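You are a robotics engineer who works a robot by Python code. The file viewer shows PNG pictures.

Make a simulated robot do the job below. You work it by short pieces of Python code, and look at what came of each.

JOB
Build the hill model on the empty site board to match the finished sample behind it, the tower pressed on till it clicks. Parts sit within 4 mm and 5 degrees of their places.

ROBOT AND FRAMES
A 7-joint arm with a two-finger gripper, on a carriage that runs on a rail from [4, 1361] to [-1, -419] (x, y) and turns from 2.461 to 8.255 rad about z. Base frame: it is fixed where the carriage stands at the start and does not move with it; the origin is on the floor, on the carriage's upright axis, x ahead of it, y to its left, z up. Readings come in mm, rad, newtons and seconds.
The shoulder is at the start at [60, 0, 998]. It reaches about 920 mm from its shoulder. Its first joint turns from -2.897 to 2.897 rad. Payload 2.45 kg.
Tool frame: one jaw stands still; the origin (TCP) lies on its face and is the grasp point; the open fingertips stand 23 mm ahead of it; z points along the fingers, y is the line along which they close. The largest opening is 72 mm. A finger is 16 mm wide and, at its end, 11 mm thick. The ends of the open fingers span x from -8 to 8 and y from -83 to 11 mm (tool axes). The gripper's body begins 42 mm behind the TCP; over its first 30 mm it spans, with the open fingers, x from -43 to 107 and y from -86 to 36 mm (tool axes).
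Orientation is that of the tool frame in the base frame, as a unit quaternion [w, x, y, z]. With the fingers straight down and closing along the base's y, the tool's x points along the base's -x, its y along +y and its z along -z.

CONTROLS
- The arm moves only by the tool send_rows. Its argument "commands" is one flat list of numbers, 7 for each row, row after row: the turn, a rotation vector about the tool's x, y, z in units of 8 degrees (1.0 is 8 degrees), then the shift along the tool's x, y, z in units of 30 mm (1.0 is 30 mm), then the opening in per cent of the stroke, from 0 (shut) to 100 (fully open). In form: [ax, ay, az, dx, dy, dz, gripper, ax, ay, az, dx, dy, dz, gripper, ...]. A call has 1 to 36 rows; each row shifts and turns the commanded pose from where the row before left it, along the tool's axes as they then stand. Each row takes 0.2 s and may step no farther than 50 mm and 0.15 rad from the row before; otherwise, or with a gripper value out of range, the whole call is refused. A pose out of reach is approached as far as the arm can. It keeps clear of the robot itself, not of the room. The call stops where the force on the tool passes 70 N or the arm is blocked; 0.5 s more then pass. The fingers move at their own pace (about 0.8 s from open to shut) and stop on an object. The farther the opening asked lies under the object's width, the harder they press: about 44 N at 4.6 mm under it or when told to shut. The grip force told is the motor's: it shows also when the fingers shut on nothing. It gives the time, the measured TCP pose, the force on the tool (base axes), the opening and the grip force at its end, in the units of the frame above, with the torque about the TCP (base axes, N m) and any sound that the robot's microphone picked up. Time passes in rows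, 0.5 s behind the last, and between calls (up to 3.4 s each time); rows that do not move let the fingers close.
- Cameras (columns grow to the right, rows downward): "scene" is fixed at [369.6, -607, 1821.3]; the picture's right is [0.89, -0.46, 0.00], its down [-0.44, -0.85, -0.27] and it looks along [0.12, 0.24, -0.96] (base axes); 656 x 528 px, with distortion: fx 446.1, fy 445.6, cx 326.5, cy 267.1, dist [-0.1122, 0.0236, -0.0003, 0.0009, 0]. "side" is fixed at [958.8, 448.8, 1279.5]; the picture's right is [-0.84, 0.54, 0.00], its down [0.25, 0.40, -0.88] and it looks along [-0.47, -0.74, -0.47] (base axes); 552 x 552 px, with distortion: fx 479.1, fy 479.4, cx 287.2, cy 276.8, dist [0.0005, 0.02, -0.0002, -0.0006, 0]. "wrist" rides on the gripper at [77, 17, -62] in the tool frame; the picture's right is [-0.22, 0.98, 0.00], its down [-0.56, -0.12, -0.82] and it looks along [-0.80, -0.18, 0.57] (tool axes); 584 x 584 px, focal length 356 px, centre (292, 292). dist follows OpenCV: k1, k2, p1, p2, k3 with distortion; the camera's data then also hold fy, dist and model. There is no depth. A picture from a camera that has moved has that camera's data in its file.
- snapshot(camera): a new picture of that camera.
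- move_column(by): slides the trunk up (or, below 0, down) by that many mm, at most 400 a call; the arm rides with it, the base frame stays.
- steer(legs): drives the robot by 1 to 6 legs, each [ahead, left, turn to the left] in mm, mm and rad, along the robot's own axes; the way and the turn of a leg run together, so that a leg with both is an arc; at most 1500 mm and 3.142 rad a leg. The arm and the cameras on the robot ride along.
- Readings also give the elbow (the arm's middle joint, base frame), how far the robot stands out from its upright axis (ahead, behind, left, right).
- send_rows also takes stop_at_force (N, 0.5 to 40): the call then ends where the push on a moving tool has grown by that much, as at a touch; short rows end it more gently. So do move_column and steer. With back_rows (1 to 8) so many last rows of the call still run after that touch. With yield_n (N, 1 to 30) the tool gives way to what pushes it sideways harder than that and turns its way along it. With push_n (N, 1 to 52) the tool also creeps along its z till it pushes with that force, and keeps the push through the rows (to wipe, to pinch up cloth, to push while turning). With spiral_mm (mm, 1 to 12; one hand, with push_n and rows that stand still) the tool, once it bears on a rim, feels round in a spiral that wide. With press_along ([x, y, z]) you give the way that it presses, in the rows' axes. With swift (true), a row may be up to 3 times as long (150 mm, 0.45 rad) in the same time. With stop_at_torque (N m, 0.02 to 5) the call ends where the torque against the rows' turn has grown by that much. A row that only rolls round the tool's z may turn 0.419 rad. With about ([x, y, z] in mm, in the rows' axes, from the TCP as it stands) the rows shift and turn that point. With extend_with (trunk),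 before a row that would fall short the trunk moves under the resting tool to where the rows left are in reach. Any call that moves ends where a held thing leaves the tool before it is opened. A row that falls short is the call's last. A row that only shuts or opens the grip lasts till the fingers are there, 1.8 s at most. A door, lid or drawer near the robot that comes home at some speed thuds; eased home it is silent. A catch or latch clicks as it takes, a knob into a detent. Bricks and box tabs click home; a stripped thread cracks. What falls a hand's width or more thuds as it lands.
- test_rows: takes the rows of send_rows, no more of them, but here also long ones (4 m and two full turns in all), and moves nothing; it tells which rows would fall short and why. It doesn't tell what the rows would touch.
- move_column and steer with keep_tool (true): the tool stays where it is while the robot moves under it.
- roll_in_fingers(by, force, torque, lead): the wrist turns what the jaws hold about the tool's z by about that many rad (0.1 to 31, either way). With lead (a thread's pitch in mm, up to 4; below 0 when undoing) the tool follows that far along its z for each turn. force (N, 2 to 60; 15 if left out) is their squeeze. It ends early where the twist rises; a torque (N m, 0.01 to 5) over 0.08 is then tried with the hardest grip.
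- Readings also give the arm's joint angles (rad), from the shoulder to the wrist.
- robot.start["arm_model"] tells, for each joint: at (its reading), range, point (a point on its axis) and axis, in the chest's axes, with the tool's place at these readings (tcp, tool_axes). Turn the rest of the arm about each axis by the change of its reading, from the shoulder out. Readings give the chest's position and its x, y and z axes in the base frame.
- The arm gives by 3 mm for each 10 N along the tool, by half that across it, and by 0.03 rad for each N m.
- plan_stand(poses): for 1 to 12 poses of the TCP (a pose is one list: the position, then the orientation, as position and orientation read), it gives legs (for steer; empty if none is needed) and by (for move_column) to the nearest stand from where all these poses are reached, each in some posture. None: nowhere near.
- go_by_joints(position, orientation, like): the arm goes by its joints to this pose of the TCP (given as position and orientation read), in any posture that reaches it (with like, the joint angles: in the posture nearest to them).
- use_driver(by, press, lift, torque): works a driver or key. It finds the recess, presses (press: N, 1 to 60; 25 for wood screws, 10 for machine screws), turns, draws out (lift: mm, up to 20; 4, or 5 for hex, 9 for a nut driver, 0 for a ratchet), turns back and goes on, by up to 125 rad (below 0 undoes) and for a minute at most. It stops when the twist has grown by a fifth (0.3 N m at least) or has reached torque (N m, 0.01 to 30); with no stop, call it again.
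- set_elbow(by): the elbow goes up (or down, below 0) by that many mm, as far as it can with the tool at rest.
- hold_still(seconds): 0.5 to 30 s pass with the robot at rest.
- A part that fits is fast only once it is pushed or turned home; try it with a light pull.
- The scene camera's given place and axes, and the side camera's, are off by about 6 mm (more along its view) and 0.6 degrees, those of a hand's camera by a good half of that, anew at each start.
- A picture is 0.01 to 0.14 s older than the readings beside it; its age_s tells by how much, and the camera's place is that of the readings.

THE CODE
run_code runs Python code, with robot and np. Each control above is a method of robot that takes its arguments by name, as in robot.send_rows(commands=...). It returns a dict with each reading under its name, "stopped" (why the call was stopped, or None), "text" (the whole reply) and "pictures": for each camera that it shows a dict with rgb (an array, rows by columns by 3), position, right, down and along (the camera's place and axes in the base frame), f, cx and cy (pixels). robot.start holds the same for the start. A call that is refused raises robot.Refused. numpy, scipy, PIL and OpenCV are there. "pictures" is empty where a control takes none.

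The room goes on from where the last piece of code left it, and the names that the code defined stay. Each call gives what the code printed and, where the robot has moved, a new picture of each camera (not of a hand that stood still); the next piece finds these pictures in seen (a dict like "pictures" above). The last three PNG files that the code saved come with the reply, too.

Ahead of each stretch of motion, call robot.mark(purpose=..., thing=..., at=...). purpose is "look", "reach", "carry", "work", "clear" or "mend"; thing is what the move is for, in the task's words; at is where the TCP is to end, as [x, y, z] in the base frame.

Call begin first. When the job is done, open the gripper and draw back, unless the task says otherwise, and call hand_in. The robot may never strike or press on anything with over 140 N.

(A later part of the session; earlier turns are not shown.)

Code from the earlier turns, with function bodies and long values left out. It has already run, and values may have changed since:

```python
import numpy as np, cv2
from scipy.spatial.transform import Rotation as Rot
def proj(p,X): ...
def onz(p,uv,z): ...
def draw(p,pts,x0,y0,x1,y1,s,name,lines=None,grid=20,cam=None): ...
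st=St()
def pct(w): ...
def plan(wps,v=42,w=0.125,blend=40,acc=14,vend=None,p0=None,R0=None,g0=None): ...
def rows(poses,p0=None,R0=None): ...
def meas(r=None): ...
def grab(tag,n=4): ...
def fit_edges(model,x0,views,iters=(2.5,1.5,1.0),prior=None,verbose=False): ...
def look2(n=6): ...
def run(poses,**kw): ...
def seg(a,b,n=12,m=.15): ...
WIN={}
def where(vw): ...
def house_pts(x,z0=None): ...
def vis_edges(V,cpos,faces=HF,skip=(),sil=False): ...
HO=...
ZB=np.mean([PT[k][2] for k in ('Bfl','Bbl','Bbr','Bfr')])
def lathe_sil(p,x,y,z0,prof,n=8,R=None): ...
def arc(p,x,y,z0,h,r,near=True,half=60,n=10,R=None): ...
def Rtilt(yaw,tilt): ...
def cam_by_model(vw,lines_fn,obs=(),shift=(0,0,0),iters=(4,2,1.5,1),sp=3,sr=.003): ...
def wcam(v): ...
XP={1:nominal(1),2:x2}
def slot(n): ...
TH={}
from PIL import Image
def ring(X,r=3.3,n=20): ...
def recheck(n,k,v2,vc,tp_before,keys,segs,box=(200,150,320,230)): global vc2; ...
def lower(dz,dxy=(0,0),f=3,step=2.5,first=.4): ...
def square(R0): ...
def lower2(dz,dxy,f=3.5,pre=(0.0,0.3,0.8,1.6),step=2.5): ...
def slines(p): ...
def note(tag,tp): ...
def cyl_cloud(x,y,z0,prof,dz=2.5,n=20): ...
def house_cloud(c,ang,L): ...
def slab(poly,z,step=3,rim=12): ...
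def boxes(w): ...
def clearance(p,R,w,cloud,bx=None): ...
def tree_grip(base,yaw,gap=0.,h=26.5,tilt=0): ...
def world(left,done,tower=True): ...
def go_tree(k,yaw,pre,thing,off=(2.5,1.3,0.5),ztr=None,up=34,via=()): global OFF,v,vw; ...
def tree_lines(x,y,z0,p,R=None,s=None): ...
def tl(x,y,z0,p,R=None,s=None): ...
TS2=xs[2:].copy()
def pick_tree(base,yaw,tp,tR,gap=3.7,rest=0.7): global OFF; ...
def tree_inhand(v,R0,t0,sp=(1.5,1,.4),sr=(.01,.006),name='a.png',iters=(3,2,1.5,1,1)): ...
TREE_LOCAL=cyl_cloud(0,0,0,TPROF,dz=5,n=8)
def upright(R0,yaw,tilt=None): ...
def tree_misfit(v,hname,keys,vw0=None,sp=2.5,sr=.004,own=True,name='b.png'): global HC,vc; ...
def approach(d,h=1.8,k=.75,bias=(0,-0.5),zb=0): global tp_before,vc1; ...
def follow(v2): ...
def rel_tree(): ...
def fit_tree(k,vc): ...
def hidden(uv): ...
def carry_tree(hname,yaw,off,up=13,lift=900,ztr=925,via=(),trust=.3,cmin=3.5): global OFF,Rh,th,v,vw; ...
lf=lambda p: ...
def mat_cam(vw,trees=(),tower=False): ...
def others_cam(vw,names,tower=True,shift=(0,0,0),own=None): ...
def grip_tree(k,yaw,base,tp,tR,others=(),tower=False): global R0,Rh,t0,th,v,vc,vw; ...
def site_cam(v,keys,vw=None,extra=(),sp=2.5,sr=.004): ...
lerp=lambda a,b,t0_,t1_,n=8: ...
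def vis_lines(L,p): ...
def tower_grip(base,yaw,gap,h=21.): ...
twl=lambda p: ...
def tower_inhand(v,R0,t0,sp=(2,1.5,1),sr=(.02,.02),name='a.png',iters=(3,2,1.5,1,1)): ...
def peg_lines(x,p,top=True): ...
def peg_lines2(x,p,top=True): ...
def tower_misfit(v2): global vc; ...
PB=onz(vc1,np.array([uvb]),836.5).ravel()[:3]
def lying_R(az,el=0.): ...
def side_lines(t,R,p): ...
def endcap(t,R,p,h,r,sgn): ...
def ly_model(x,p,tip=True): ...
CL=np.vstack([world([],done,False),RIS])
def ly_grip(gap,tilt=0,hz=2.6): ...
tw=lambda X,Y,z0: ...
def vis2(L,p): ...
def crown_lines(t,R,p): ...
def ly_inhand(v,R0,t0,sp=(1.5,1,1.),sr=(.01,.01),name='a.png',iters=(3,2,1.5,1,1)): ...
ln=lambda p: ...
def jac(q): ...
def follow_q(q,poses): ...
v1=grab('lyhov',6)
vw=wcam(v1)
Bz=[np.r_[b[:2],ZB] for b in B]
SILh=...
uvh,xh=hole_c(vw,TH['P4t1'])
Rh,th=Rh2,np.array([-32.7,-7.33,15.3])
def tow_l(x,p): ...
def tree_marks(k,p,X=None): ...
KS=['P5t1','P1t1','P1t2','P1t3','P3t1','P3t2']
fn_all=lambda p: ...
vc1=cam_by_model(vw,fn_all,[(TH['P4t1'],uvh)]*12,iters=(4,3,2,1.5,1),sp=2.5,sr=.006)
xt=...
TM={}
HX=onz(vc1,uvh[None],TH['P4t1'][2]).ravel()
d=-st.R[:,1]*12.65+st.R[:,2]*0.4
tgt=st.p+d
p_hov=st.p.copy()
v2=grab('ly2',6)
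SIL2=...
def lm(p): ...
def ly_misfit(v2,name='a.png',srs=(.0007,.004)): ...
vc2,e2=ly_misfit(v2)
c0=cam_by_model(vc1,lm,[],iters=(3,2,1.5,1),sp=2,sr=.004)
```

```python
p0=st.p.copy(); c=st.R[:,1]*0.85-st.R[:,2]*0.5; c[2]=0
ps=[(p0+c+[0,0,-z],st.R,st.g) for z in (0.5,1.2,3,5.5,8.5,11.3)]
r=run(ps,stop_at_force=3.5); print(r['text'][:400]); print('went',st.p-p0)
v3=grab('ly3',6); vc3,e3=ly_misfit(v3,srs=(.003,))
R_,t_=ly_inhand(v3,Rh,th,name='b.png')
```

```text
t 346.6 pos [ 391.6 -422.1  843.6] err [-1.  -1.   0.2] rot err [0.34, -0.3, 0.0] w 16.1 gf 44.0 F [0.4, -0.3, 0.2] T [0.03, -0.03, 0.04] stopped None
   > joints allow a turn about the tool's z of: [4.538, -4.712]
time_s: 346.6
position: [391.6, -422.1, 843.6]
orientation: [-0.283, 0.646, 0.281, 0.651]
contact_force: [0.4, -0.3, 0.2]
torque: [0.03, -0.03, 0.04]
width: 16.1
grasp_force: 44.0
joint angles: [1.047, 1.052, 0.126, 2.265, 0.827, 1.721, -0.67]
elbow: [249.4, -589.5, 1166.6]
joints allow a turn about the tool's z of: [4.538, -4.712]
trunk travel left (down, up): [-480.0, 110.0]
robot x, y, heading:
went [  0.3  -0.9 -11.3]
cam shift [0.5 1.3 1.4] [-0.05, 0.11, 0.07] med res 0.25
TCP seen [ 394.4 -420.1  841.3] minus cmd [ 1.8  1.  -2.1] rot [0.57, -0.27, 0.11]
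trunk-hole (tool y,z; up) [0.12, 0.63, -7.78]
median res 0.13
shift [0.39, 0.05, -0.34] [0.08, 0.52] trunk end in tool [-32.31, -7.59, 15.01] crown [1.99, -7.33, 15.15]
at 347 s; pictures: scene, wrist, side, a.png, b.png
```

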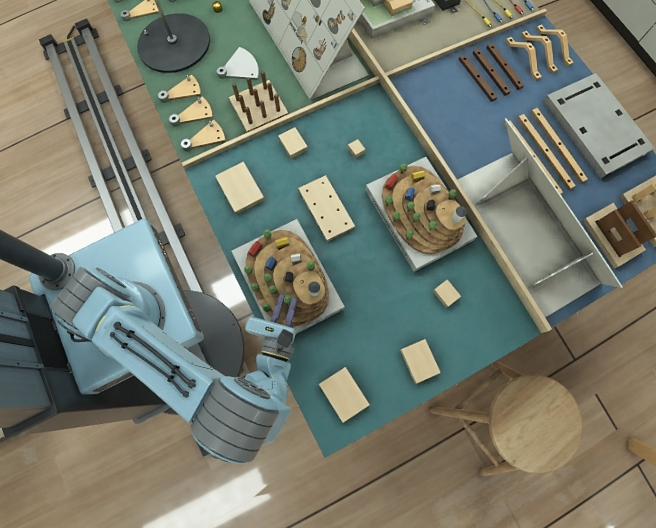

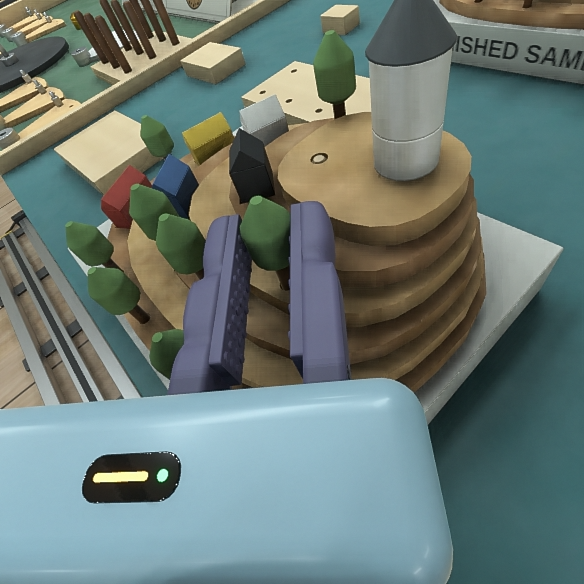

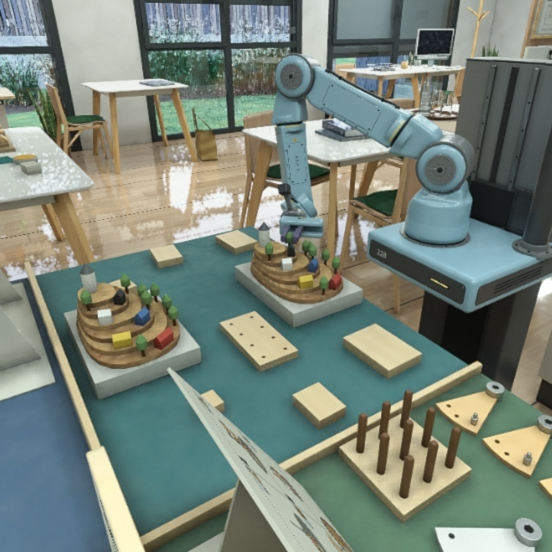

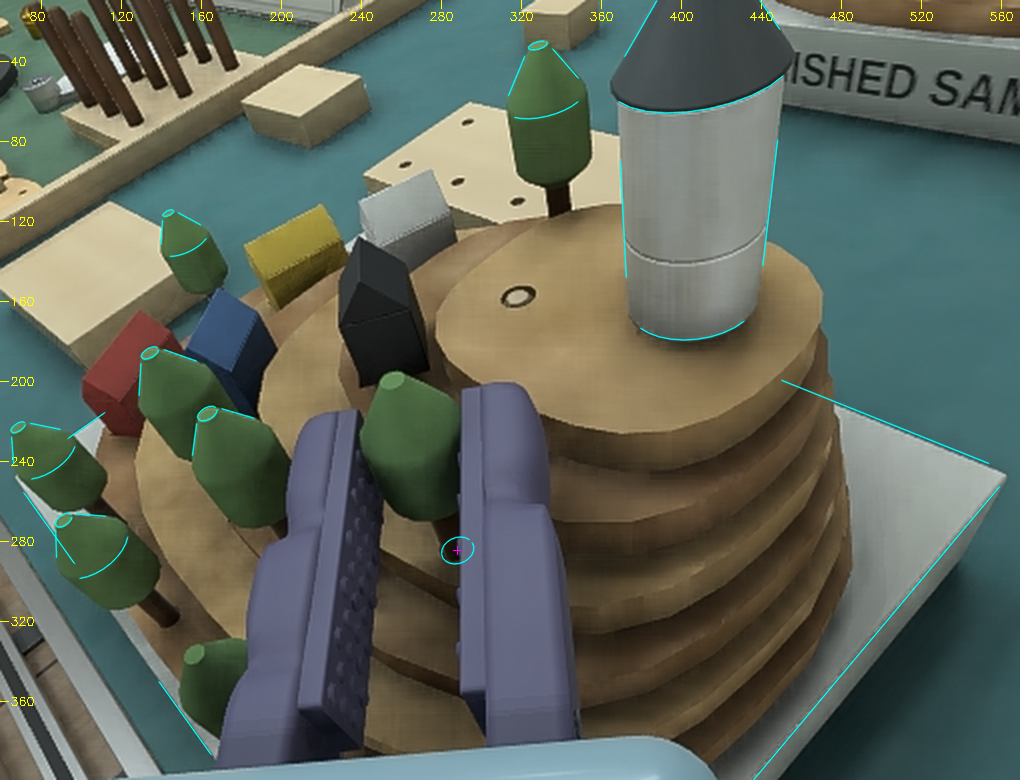

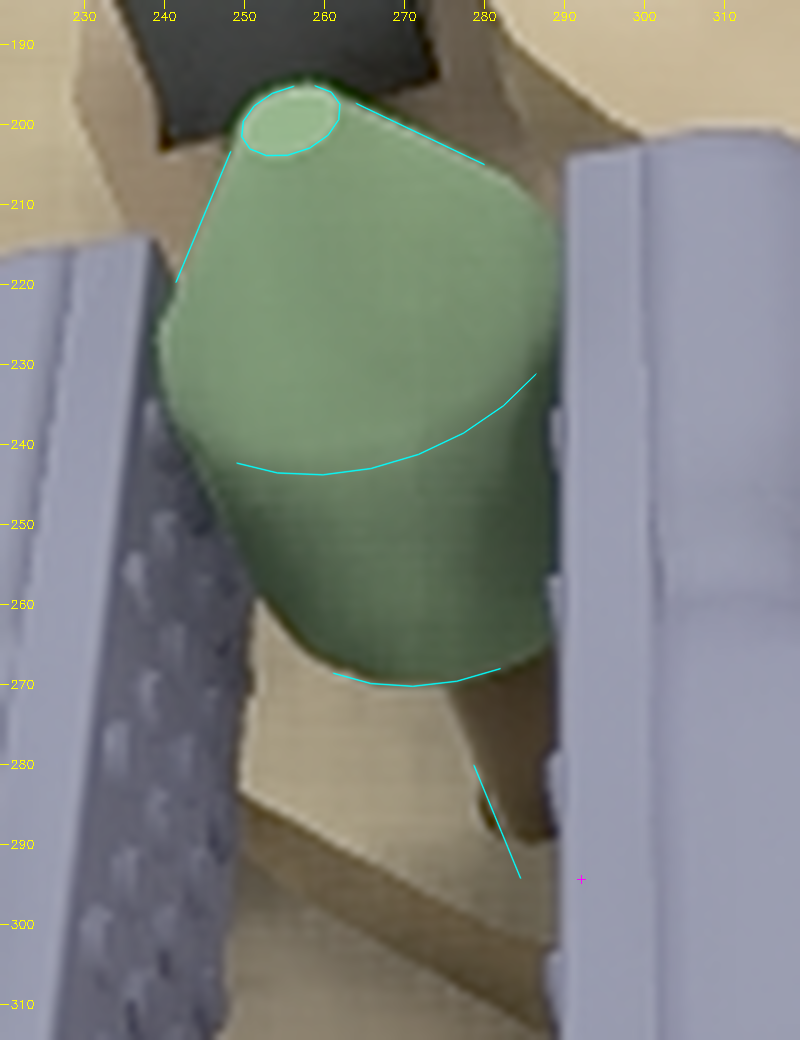

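```python
so=np.array([1.8,1.,-2.1])
pa=st.p+[0,0,-1.5]; Ry,Rz=st.R[:,1],st.R[:,2]
p1=pa+Ry*2.8; g=pct(24)
rel_=[(pa,st.R,g),(p1+[0,0,.5],st.R,g)]
Rend=Rtilt(-133,72)
print(np.degrees((Rot.from_matrix(Rend).inv()*Rot.from_matrix(st.R)).magnitude()))
back=plan([(p1-Rz*38+[0,0,20],st.R,g),(p1-Rz*75+[0,0,105],Rend,100)],v=30,acc=7,blend=12,p0=p1+[0,0,.5],R0=st.R,g0=g)
newtree=TREE_LOCAL+TH['P4t1']-[0,0,9.3]
for q in rel_+back:
    w=q[2]*.72
    print(q[0].round(1),round(w,1),'others',clearance(q[0]+so,q[1],w,CL).round(1),'tree',clearance(q[0]+so,q[1],w,newtree).round(1))
print(TREE_LOCAL[:,2].min(),TREE_LOCAL[:,2].max())
print(robot.test_rows(commands=rows([(pa,st.R,st.g)]+rel_+back))['text'])
```

```text
17.98429053936158
[ 392.6 -421.1  841.9] 24.0 others 3.6 tree -1.4
[ 394.6 -423.   842.4] 24.0 others 3.9 tree 1.4
[ 392.  -425.8  844.3] 24.0 others 6.5 tree 1.4
[ 385.6 -432.6  849.1] 24.0 others 11.7 tree 4.2
[ 375.5 -443.5  856.8] 24.0 others 24.4 tree 14.6
[ 365.5 -454.2  872.6] 30.1 others 35.7 tree 31.6
[ 358.3 -461.9  896.9] 43.8 others 58.5 tree 52.0
[ 352.1 -468.6  917.9] 55.7 others 80.2 tree 71.1
[ 347.5 -473.5  933.3] 64.3 others 96.6 tree 85.8
[ 344.6 -476.6  942.9] 69.8 others 107.2 tree 95.4
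[ 343.5 -477.8  946.9] 72.0 others 111.3 tree 99.3
0.0 51.5
every row is in reach
at 347 s; pictures: scene, wrist, side
```

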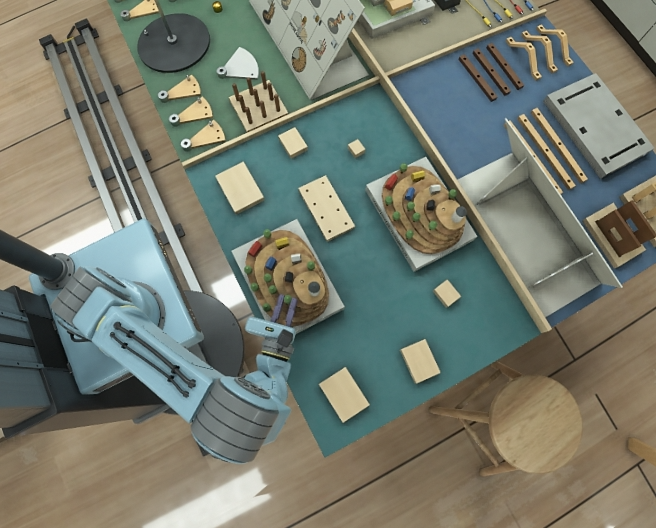

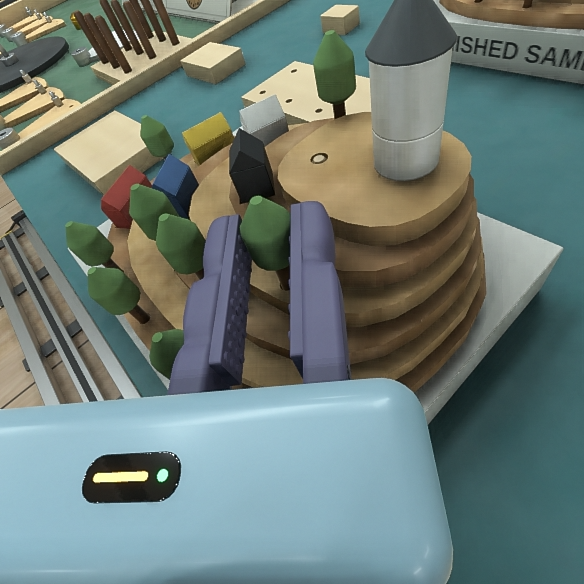

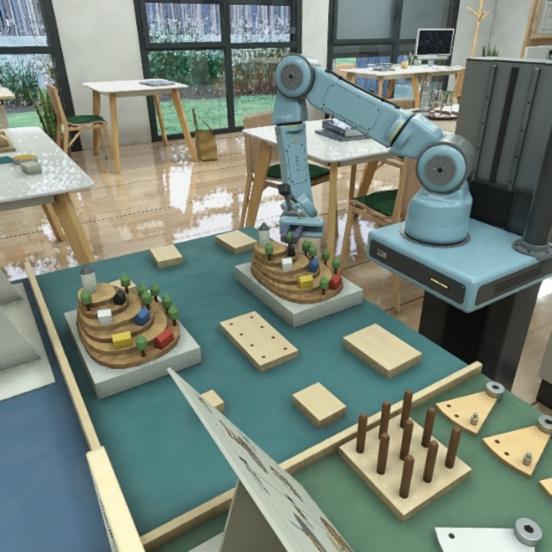

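```python
r=run([(pa,st.R,st.g)],stop_at_force=3)
if not r['stopped']:
    robot.mark(purpose='clear',thing='tree on layer 4',at=[float(x) for x in back[-1][0]])
    r=run(rel_+back); print(r['text'][-300:])
    vE=grab('end',8); Image.fromarray(vE['rgb']).resize((1168,1168),Image.LANCZOS).save('a.png')
```

```text
t 347.7 pos [ 390.9 -422.5  841.7] err [-1.7 -1.4  0. ] rot err [0.31, -0.23, 0.04] w 16.1 gf 43.8 F [-0.3, 0.3, 1.0] T [-0.01, -0.01, 0.0] stopped stopped in row 1: the force on the tool changed by as much as was asked; the commanded pose now lies on the row's line, as far along as the tool got
   > joints allow a turn about the tool's z of: [4.538, -4.712]
   > stopped in row 1: the force on the tool changed by as much as was asked; the commanded pose now lies on the row's line, as far along as the tool got
at 348 s; pictures: scene, wrist, side
```

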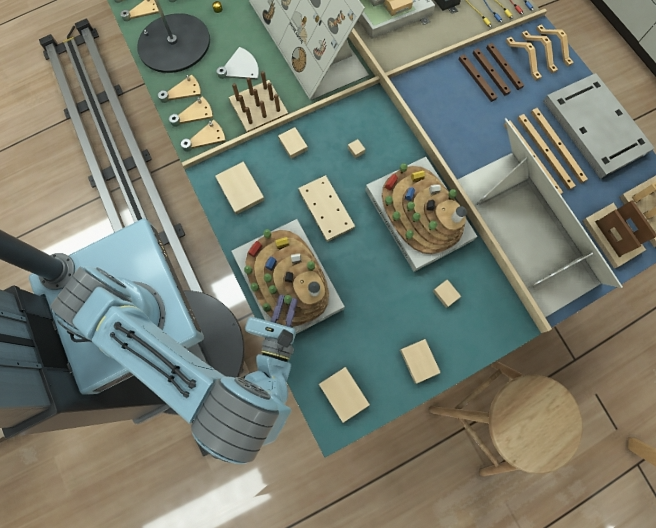

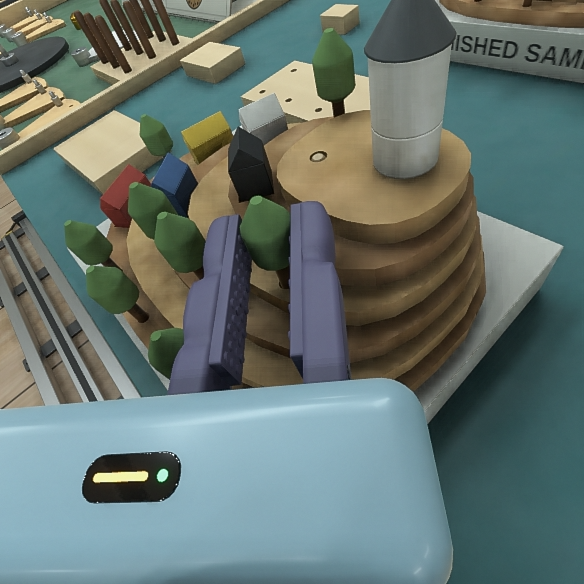

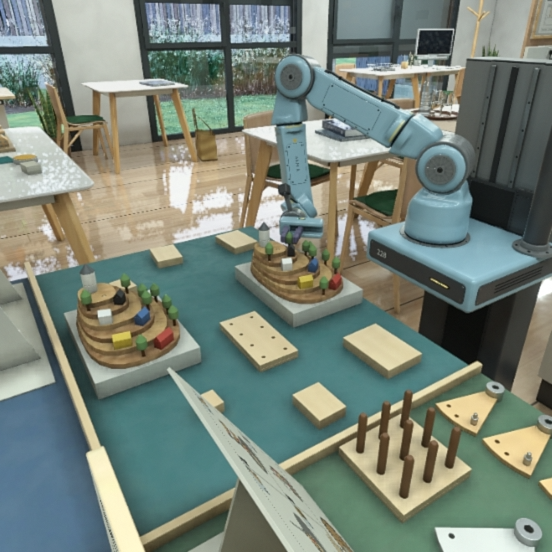

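```python
pa=st.p.copy(); p1=pa+Ry*2.8
rel_=[(pa,st.R,g),(p1+[0,0,.5],st.R,g)]
back=plan([(p1-Rz*38+[0,0,20],st.R,g),(p1-Rz*75+[0,0,105],Rend,100)],v=30,acc=7,blend=12,p0=p1+[0,0,.5],R0=st.R,g0=g)
robot.mark(purpose='clear',thing='tree on layer 4',at=[float(x) for x in back[-1][0]])
r=run(rel_+back); print([ (k,r[k]) for k in r if 'sound' in k or 'heard' in k])
vE=grab('end',8); Image.fromarray(vE['rgb']).resize((1168,1168),Image.LANCZOS).save('a.png')
```

```text
t 350.9 pos [ 342.2 -480.2  945.6] err [-1.3 -2.4 -1.1] rot err [0.24, 0.19, -0.31] w 70.2 gf 0.1 F [0.6, -0.5, -0.4] T [0.01, -0.07, -0.02] stopped None
   > joints allow a turn about the tool's z of: [4.189, -5.236]
[]
at 351 s; pictures: scene, wrist, side, a.png
```

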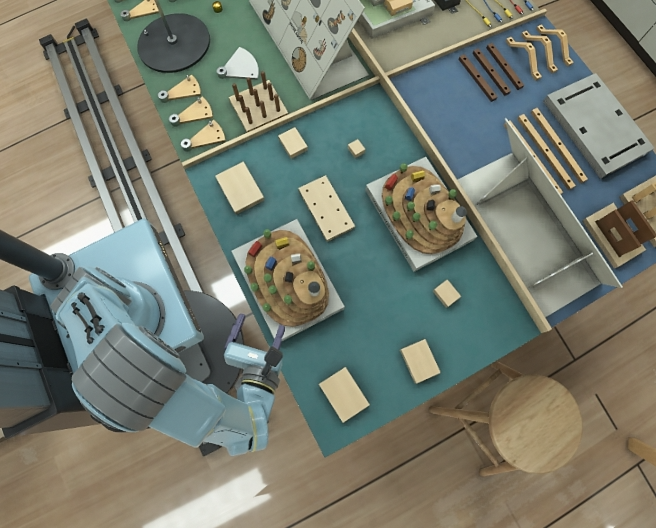

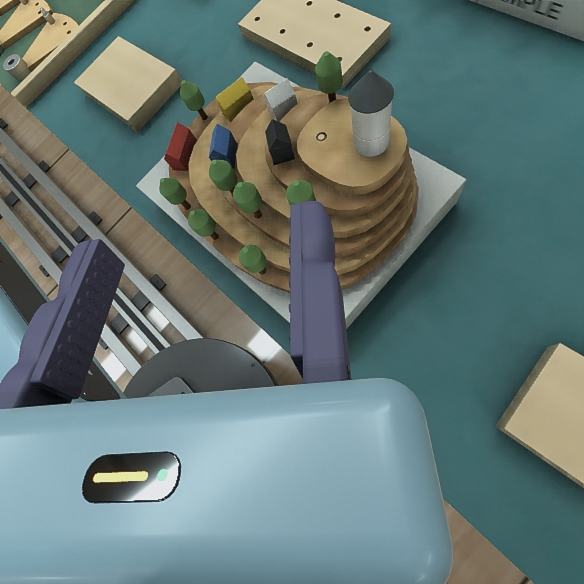

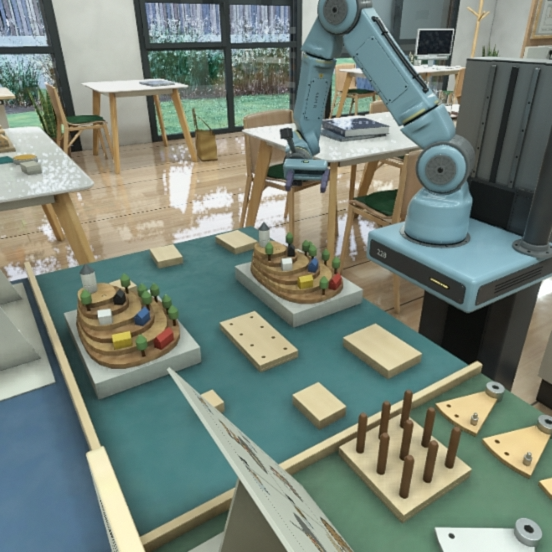

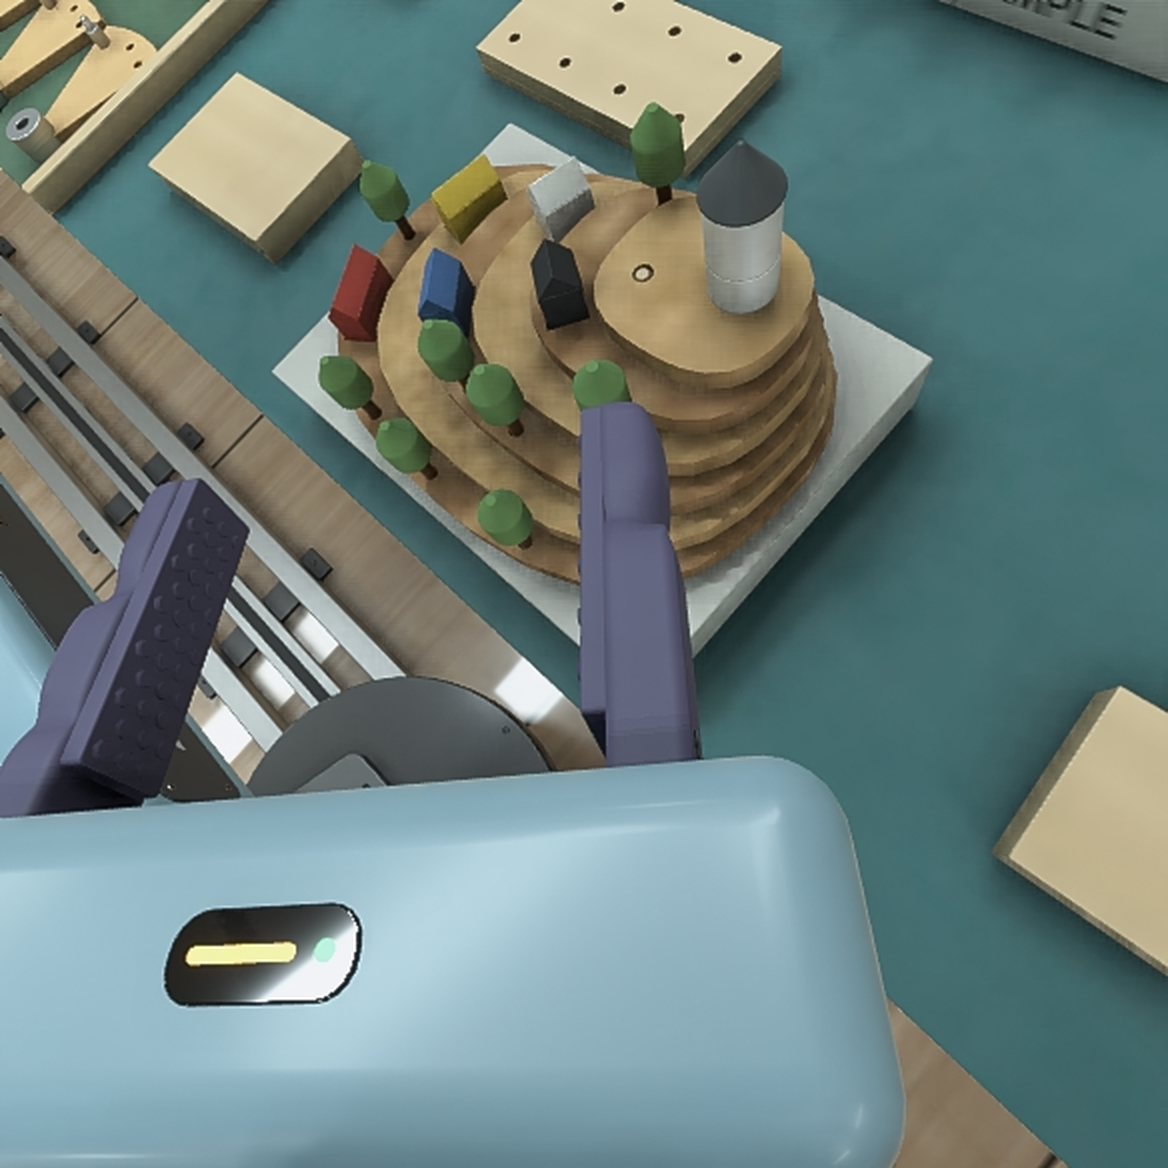

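```python
sc,sd=look2(12)
def cr(p,X,h,s):
    u,v=proj(p,X)[0]; u,v=int(u),int(v)
    im=np.clip(p.get('f32',p['rgb']),0,255)[max(v-h,0):v+h,max(u-h,0):u+h].astype(np.float32)
    return np.clip(cv2.resize(im,(s,s),interpolation=cv2.INTER_LANCZOS4),0,255).astype(np.uint8)
C0=np.array([422,-341,815.]); C1=C0+[378.8,1.2,0]
Image.fromarray(np.hstack([cr(sc,C0,62,700),cr(sc,C1,62,700)])).save('a.png')
Image.fromarray(np.hstack([cr(sd,C0,66,700),cr(sd,C1,78,700)])).save('b.png')
print(HO, WIN, XP)
```

```text
{'blue': array([ 565.2, -476.1,    1. ,   24.8,   15.9,   24.8,   34.1]), 'red': array([ 637.8, -528.9,   -1.2,   33.8,   15.9,   24.8,   34.1]), 'yellow': array([ 864.7, -580.3,   -0. ,   29.1,   16. ,   24.8,   34.1]), 'white': array([ 788.6, -185. ,    0.8,   20.8,   15.9,   24.8,   34.1]), 'black': array([ 659.9, -292.1,   -0.1,   17.9,   15.9,   24.8,   34.1])} {2: array([ 431.6, -554.5,   -0.1,   29.8,   16.9]), 3: array([ 585.5, -596.2,    0.6,   25.8,   16.8]), 4: array([621.1,  51.4,  -0.3,  21.8,  16.8]), 5: array([ 731.4, -526.6,    1.1,   19. ,   17. ]), 1: array([383.5,  34.4,   0.6,  34.9,  16.8])} {1: array([  -3.5, -283.5,   15.7,    0. ,    0. ,   -0. ]), 2: array([  4.8, 289.3,  26. ,  -0. ,   0. ,  -0.1]), 3: array([-172.2,  298. ,   36. ,    0. ,   -0. ,    0.1]), 4: array([-164.3, -373.6,   45.7,   -0. ,    0. ,   -0. ]), 5: array([-315. ,  163.7,   56.1,    0. ,   -0. ,   -0.1])}
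at 351 s; pictures: a.png, b.png
```

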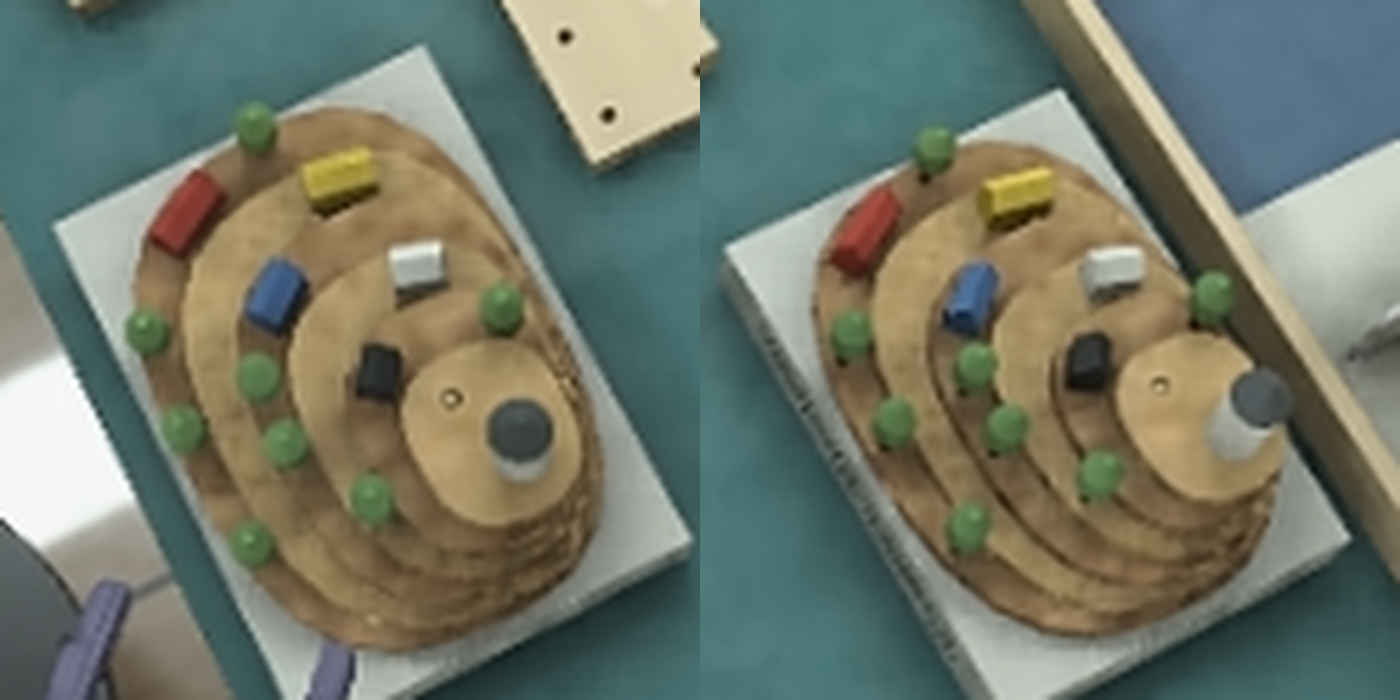

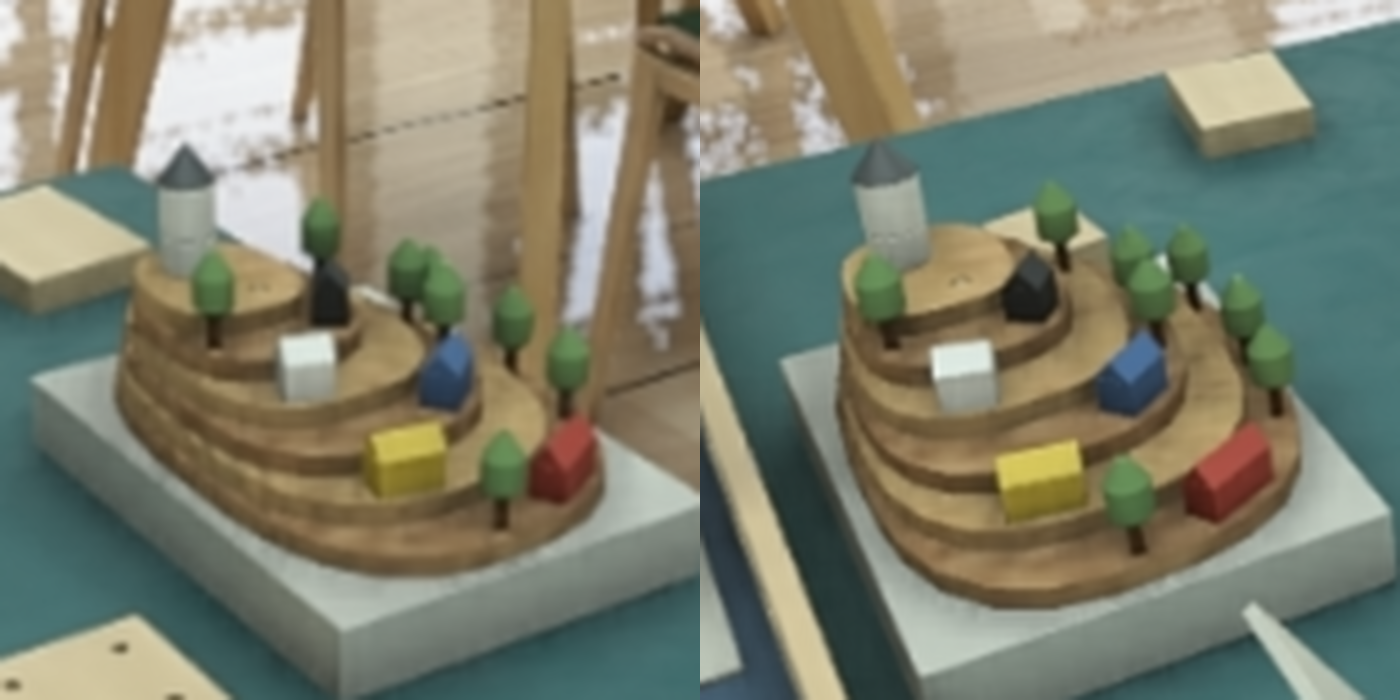

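```python
SH=np.array([378.8,1.2,0]); LS=[[],[]]; LD=[[],[]]
def hfit2(name,n,sh):
    Rs,c_=slot(n); ang=np.arctan2(Rs[1,0],Rs[0,0]); x0=np.r_[c_[:2]+sh[:2],ang,ZB+10*(n-1)]; dims=HO[name][3:]
    V=lambda x:house_pts(np.r_[x[:3],dims],x[3])
    E_={id(p):[e for e in vis_edges(V(x0),p['position']) if min(e)>=4] for p in (sc,sd)}
    x=fit_edges(lambda x,p:[seg(V(x)[i],V(x)[j],8,.2) for i,j in E_[id(p)]],x0,[sc,sd],(1.5,1,1),prior=lambda x:(x-x0)*[.05,.05,.5,.05])
    return x-np.r_[sh[:2],0,0],x0-np.r_[sh[:2],0,0],{id(p):[V(x)[list(e)] for e in E_[id(p)]] for p in (sc,sd)}
AL={id(sc):[],id(sd):[]}
for name,n in dict(red=1,yellow=2,blue=3,white=4,black=5).items():
    a,x0,La=hfit2(name,n,np.zeros(3)); b,_,Lb=hfit2(name,n,SH)
    for k in AL: AL[k]+=La[k]+Lb[k]
    print(name,'site-sample xyz',(a-b)[[0,1,3]].round(1),'deg',np.degrees(a-b)[2].round(1),' site-nominal',(a-x0)[[0,1,3]].round(1),np.degrees(a-x0)[2].round(1))
def trl(x,p):
    rt,rc,h1,h2,h3,r3=TS2
    if p is sc: return [ring(np.r_[x[:2],x[2]+h2],rc,16)[:],] if False else lathe_sil(p,*x,[((h1,rc),(h2,rc))],n=4)+[arc(p,*x,h2,rc,False,70),arc(p,*x,h1,rc,True,70)]
    return lathe_sil(p,*x,[((h1,rc),(h2,rc)),((h2,rc),(h3,r3))])+[arc(p,*x,h1,rc,True,55)]
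for k in TH:
    o=[]
    for sh in (np.zeros(3),SH):
        x0=TH[k]-[0,0,9.3]+sh; x=fit_edges(trl,x0,[sc,sd],(1.5,1,1),prior=lambda x:(x-x0)*.05); o.append(x-x0)
        for p in (sc,sd): AL[id(p)]+=trl(x,p)
    print(k,'site-sample',(o[0]-o[1]).round(1),'site-nominal',o[0].round(1))
draw(sd,[],50,210,370,400,4,'a.png',AL[id(sd)],0); draw(sc,[],225,150,485,345,5,'b.png',AL[id(sc)],0)
```

```text
red site-sample xyz [ 0.8 -1.2  1.5] deg -3.6  site-nominal [-0.  -0.5  2.9] -2.7
yellow site-sample xyz [ 0.3 -0.7 -0.4] deg -0.2  site-nominal [ 2.4 -1.5  1.2] 1.5
blue site-sample xyz [ 1.7 -0.9  0.9] deg -1.5  site-nominal [ 0.1 -0.4  2.2] -2.5
white site-sample xyz [-0.3 -0.3 -0.3] deg -10.1  site-nominal [0.1 0.5 1.2] -5.9
black site-sample xyz [ 1.5 -1.   0.1] deg -7.0  site-nominal [ 1.5 -0.4  1.8] -6.9
P1t1 site-sample [ 0.8 -0.5  0.3] site-nominal [-0.4 -0.5  0.5]
P1t2 site-sample [ 0.7 -0.5  0.9] site-nominal [ 0.1 -0.4  0.8]
P1t3 site-sample [ 0.7  0.3 -0.8] site-nominal [-0.4  0.2 -0.2]
P1t4 site-sample [ 0.6 -0.4 -1.6] site-nominal [ 0.4  0.1 -0.9]
P3t1 site-sample [ 0.7 -0.7 -0.1] site-nominal [-0.1 -0.3  0.2]
P3t2 site-sample [ 1.2 -0.1 -0.3] site-nominal [-0.  -0.4 -0.4]
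P4t1 site-sample [ 1.6  0.5 -0.2] site-nominal [0.9 1.2 0.3]
P5t1 site-sample [ 0.5 -2.3 -1.4] site-nominal [ 0.1 -1.5  0.1]
at 351 s; pictures: a.png, b.png
```

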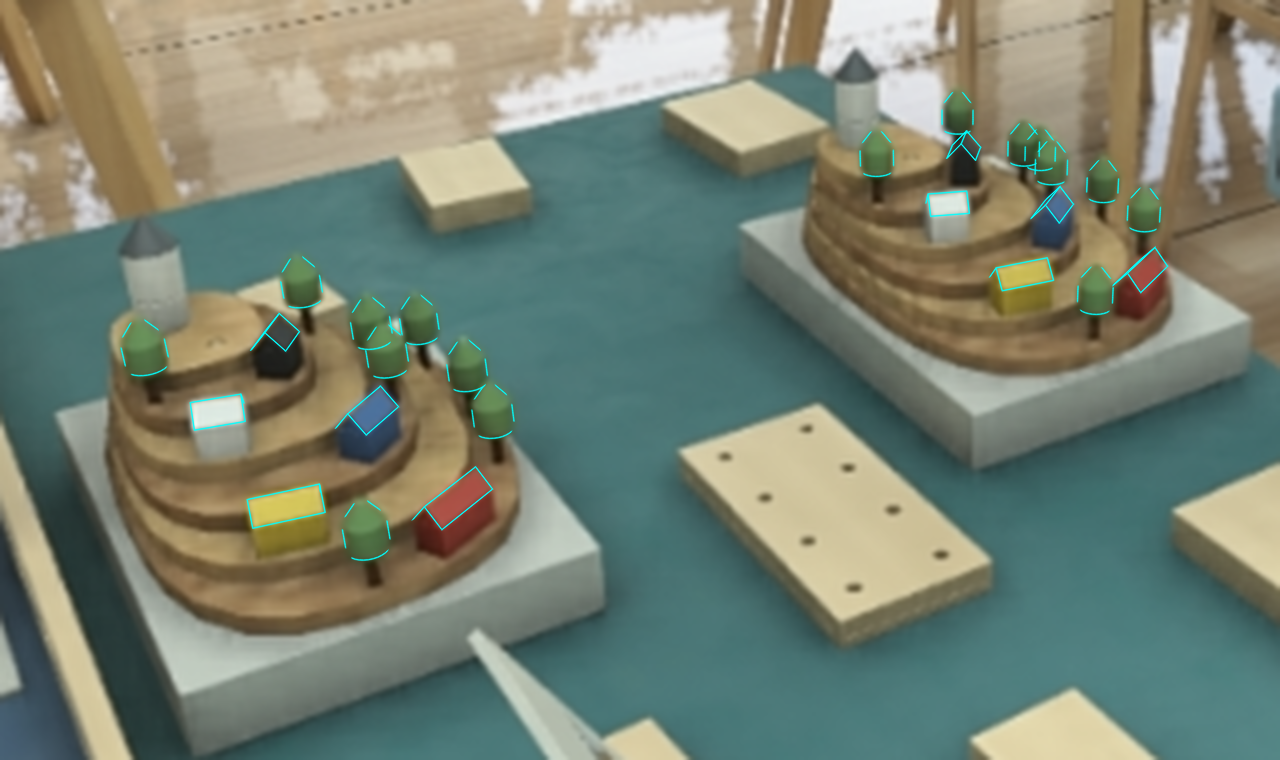

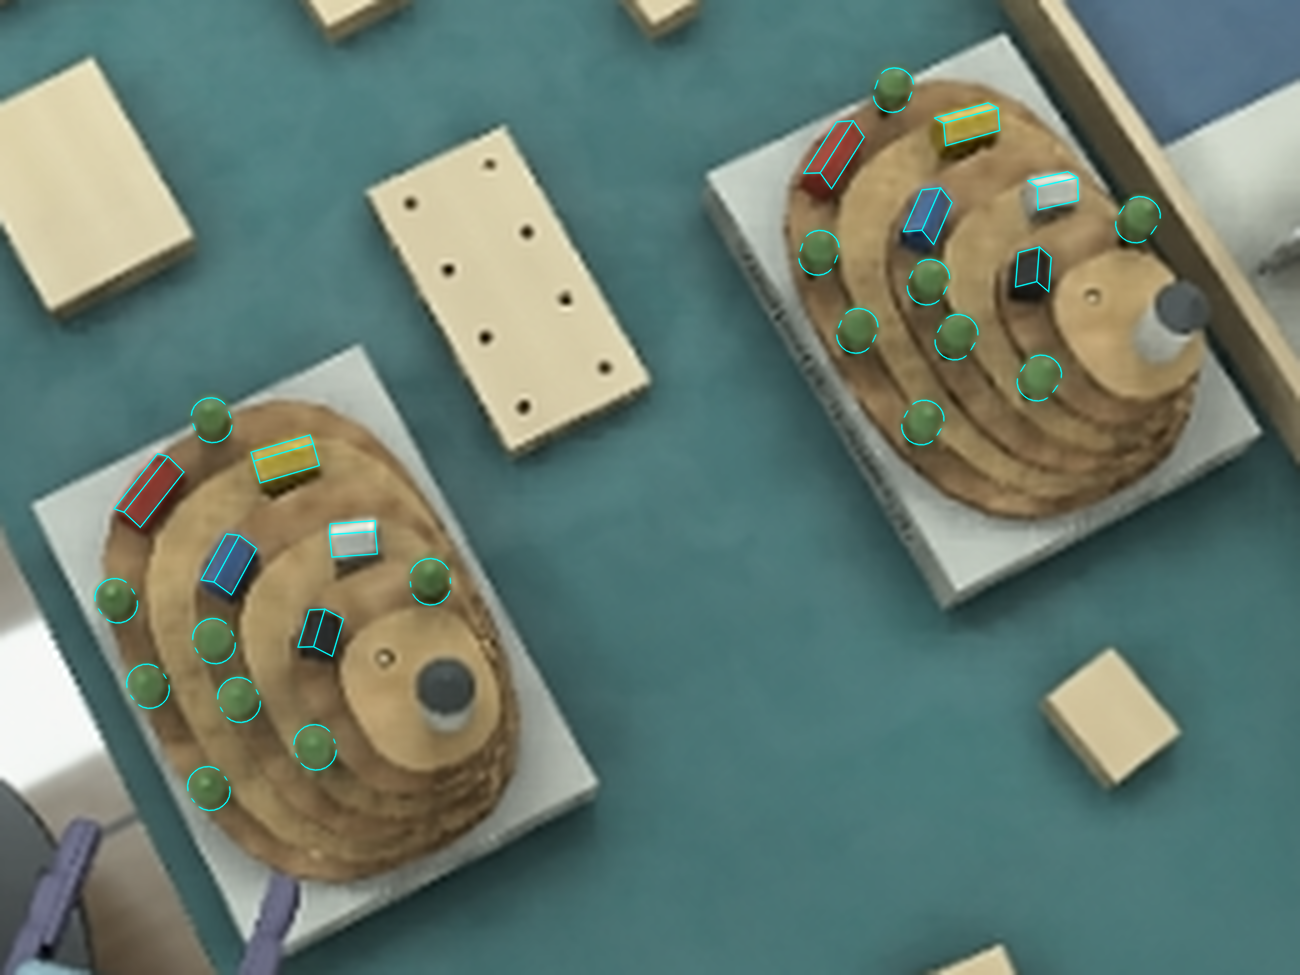

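```python
OFF=np.array([1.5,0,-2.])
SILE=[lerp(Bz[1],Bz[2],.72,.98,8),lerp(Bz[2],Bz[3],.03,.85,14),lerp(Bz[3],Bz[0],.15,.35,6),lerp(Bz[3],Bz[0],.75,.97,6),lerp(Bz[0],Bz[1],.03,.2,6),lerp(Bz[0],Bz[1],.88,.98,4),lerp(Bz[1],Bz[2],.02,.1,4)]
vcE=cam_by_model(wcam(vE),lambda p:SILE+tow_l(xt,p)+sum([tree_marks(k,p,TM[k]) for k in KS],[]),[],iters=(4,3,2,1.5,1),sp=3,sr=.006); where(vcE)
views=[vc1,vc2,vc3,vcE]; HL={id(p):[] for p in views}
for name,n in dict(red=1,yellow=2,blue=3,white=4,black=5).items():
    Rs,c_=slot(n); ang=np.arctan2(Rs[1,0],Rs[0,0]); x0=np.r_[c_[:2],ang,ZB+10*(n-1)+.3]; dims=HO[name][3:]
    V=lambda x:house_pts(np.r_[x[:3],dims],x[3])
    E_={id(p):[e for e in vis_edges(V(x0),p['position']) if min(e)>=4] for p in views}
    x=fit_edges(lambda x,p:[seg(V(x)[i],V(x)[j],8,.15) for i,j in E_[id(p)]],x0,views,(3,2,1.5,1,1),prior=lambda x:(x-x0)*[.05,.05,.5,.05],verbose=True)
    print(name,'vs window xyz',(x-x0)[[0,1,3]].round(1),'deg',np.degrees(x-x0)[2].round(1),'abs',np.degrees(x[2]).round(1))
    for p in views: HL[id(p)]+=[V(x)[list(e)] for e in E_[id(p)]]
G=lambda p:dict(p,rgb=(255*(np.clip(p['f32'],0,255)/255)**0.65).astype(np.uint8))
draw(G(vcE),[],155,65,315,185,7,'a.png',HL[id(vcE)],20); draw(G(vc2),[],105,105,305,245,6,'b.png',HL[id(vc2)],20)
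```

```text
cam shift [-0.9 -0.8 -1.9] [0.44, -0.03, -0.0] med res 0.21
TCP seen [ 344.  -478.4  943.7] minus cmd [ 0.6 -0.6 -3. ] rot [0.57, 0.07, -0.16]
median res 0.21
red vs window xyz [ 0.1 -0.   0.3] deg 0.4 abs 30.1
median res 0.22
yellow vs window xyz [ 2.6 -0.7  0.1] deg -0.1 abs -11.8
median res 0.13
blue vs window xyz [-0.2  0.8  0. ] deg 0.3 abs 38.9
median res 0.28
white vs window xyz [0.  0.7 0.1] deg -1.0 abs -18.4
median res 0.36
black vs window xyz [0.9 0.2 0.3] deg -0.4 abs 53.7
at 351 s; pictures: a.png, b.png
```

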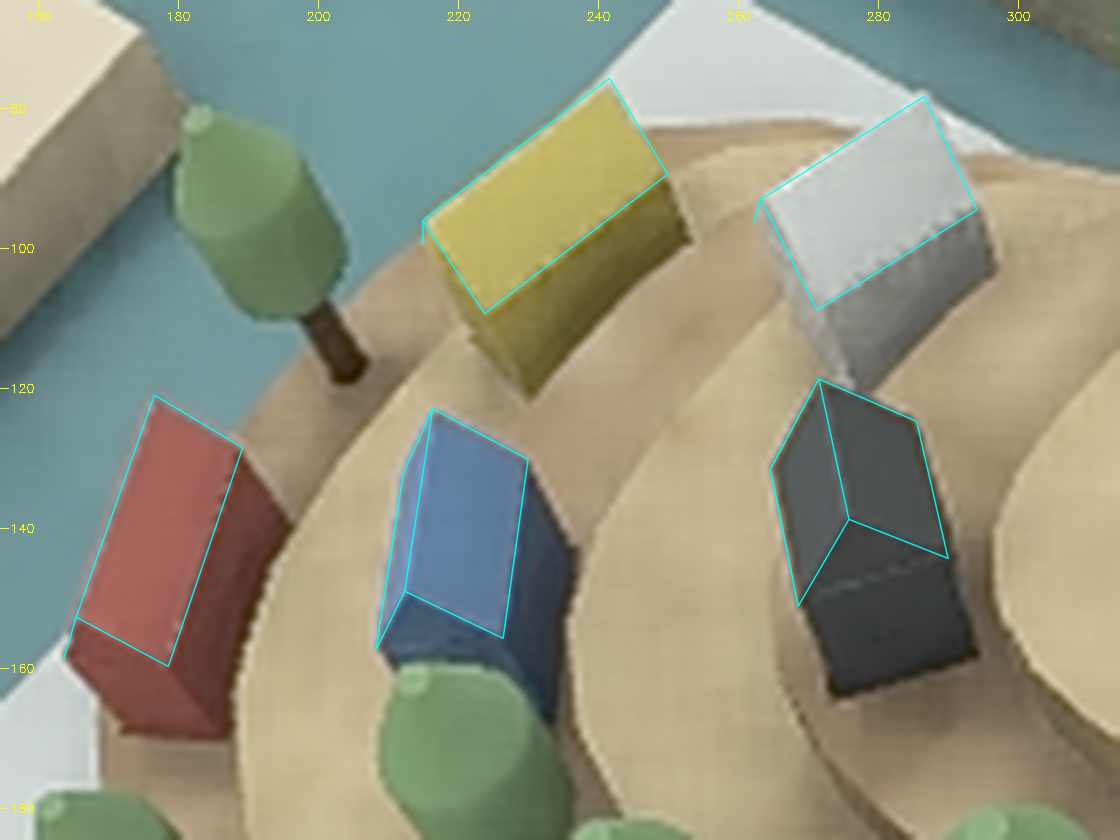

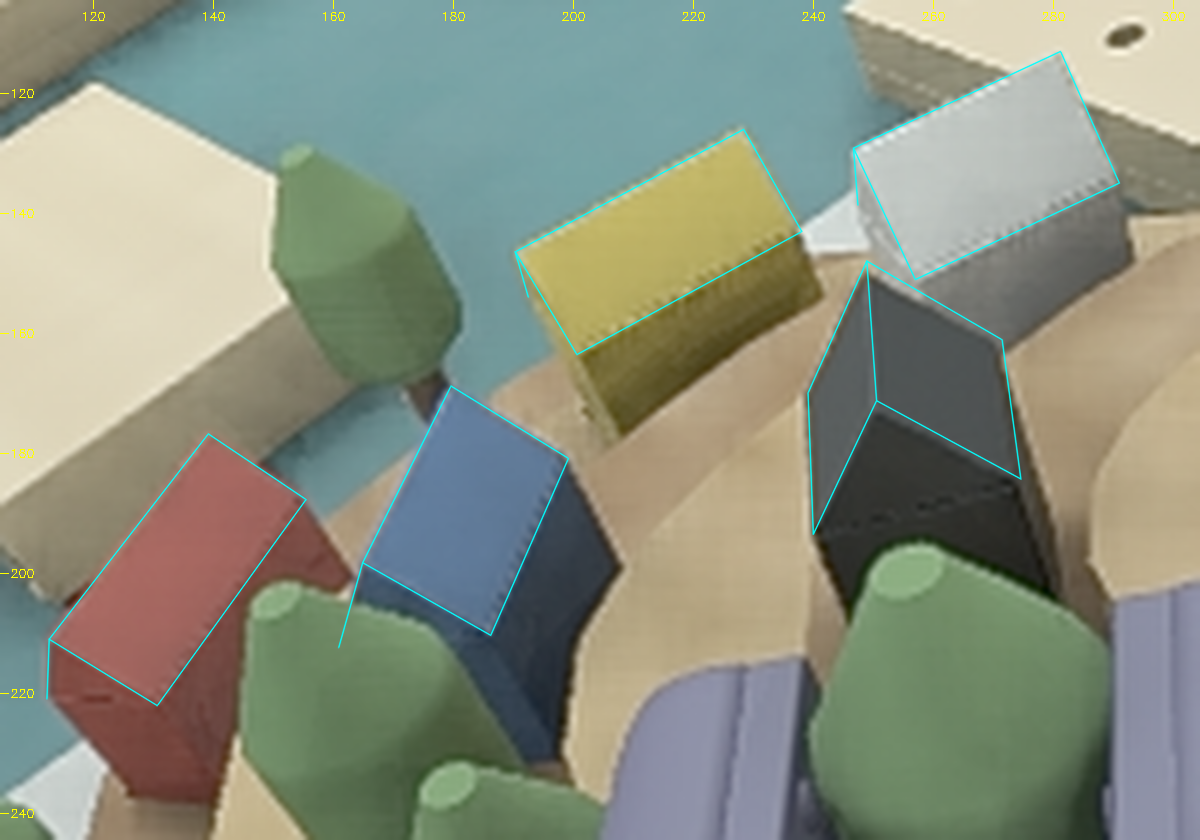

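```python
for k in ['P4t1','P1t4']:
    X0_=TH[k]-[0,0,9.2]
    x=fit_edges(lambda x,p:crown_lines(x,np.eye(3),p)[2:5],X0_,[vcE],(3,2,1.5,1),prior=lambda x:(x-X0_)*np.array([.1,.1,3])); print(k,'tip offset',(x-X0_).round(2),'lean deg',np.degrees(np.hypot(*(x-X0_)[:2])/46).round(1))
s0=robot.start['pictures']['scene']['rgb']; s1=sc['rgb']
Image.fromarray(np.hstack([cv2.resize(s0[60:480,150:600],None,fx=1.6,fy=1.6),cv2.resize(s1[60:480,150:600],None,fx=1.6,fy=1.6)])).save('a.png')
D=np.abs(cv2.GaussianBlur(s0,(3,3),0).astype(float)-cv2.GaussianBlur(s1,(3,3),0).astype(float)).max(2)
Image.fromarray(cv2.resize(np.clip(D*3,0,255).astype(np.uint8),None,fx=1.6,fy=1.6)).save('b.png')
```

```text
P4t1 tip offset [0.2 0.5 0. ] lean deg 0.7
P1t4 tip offset [2.4 2.  0. ] lean deg 3.9
at 351 s; pictures: a.png, b.png
```

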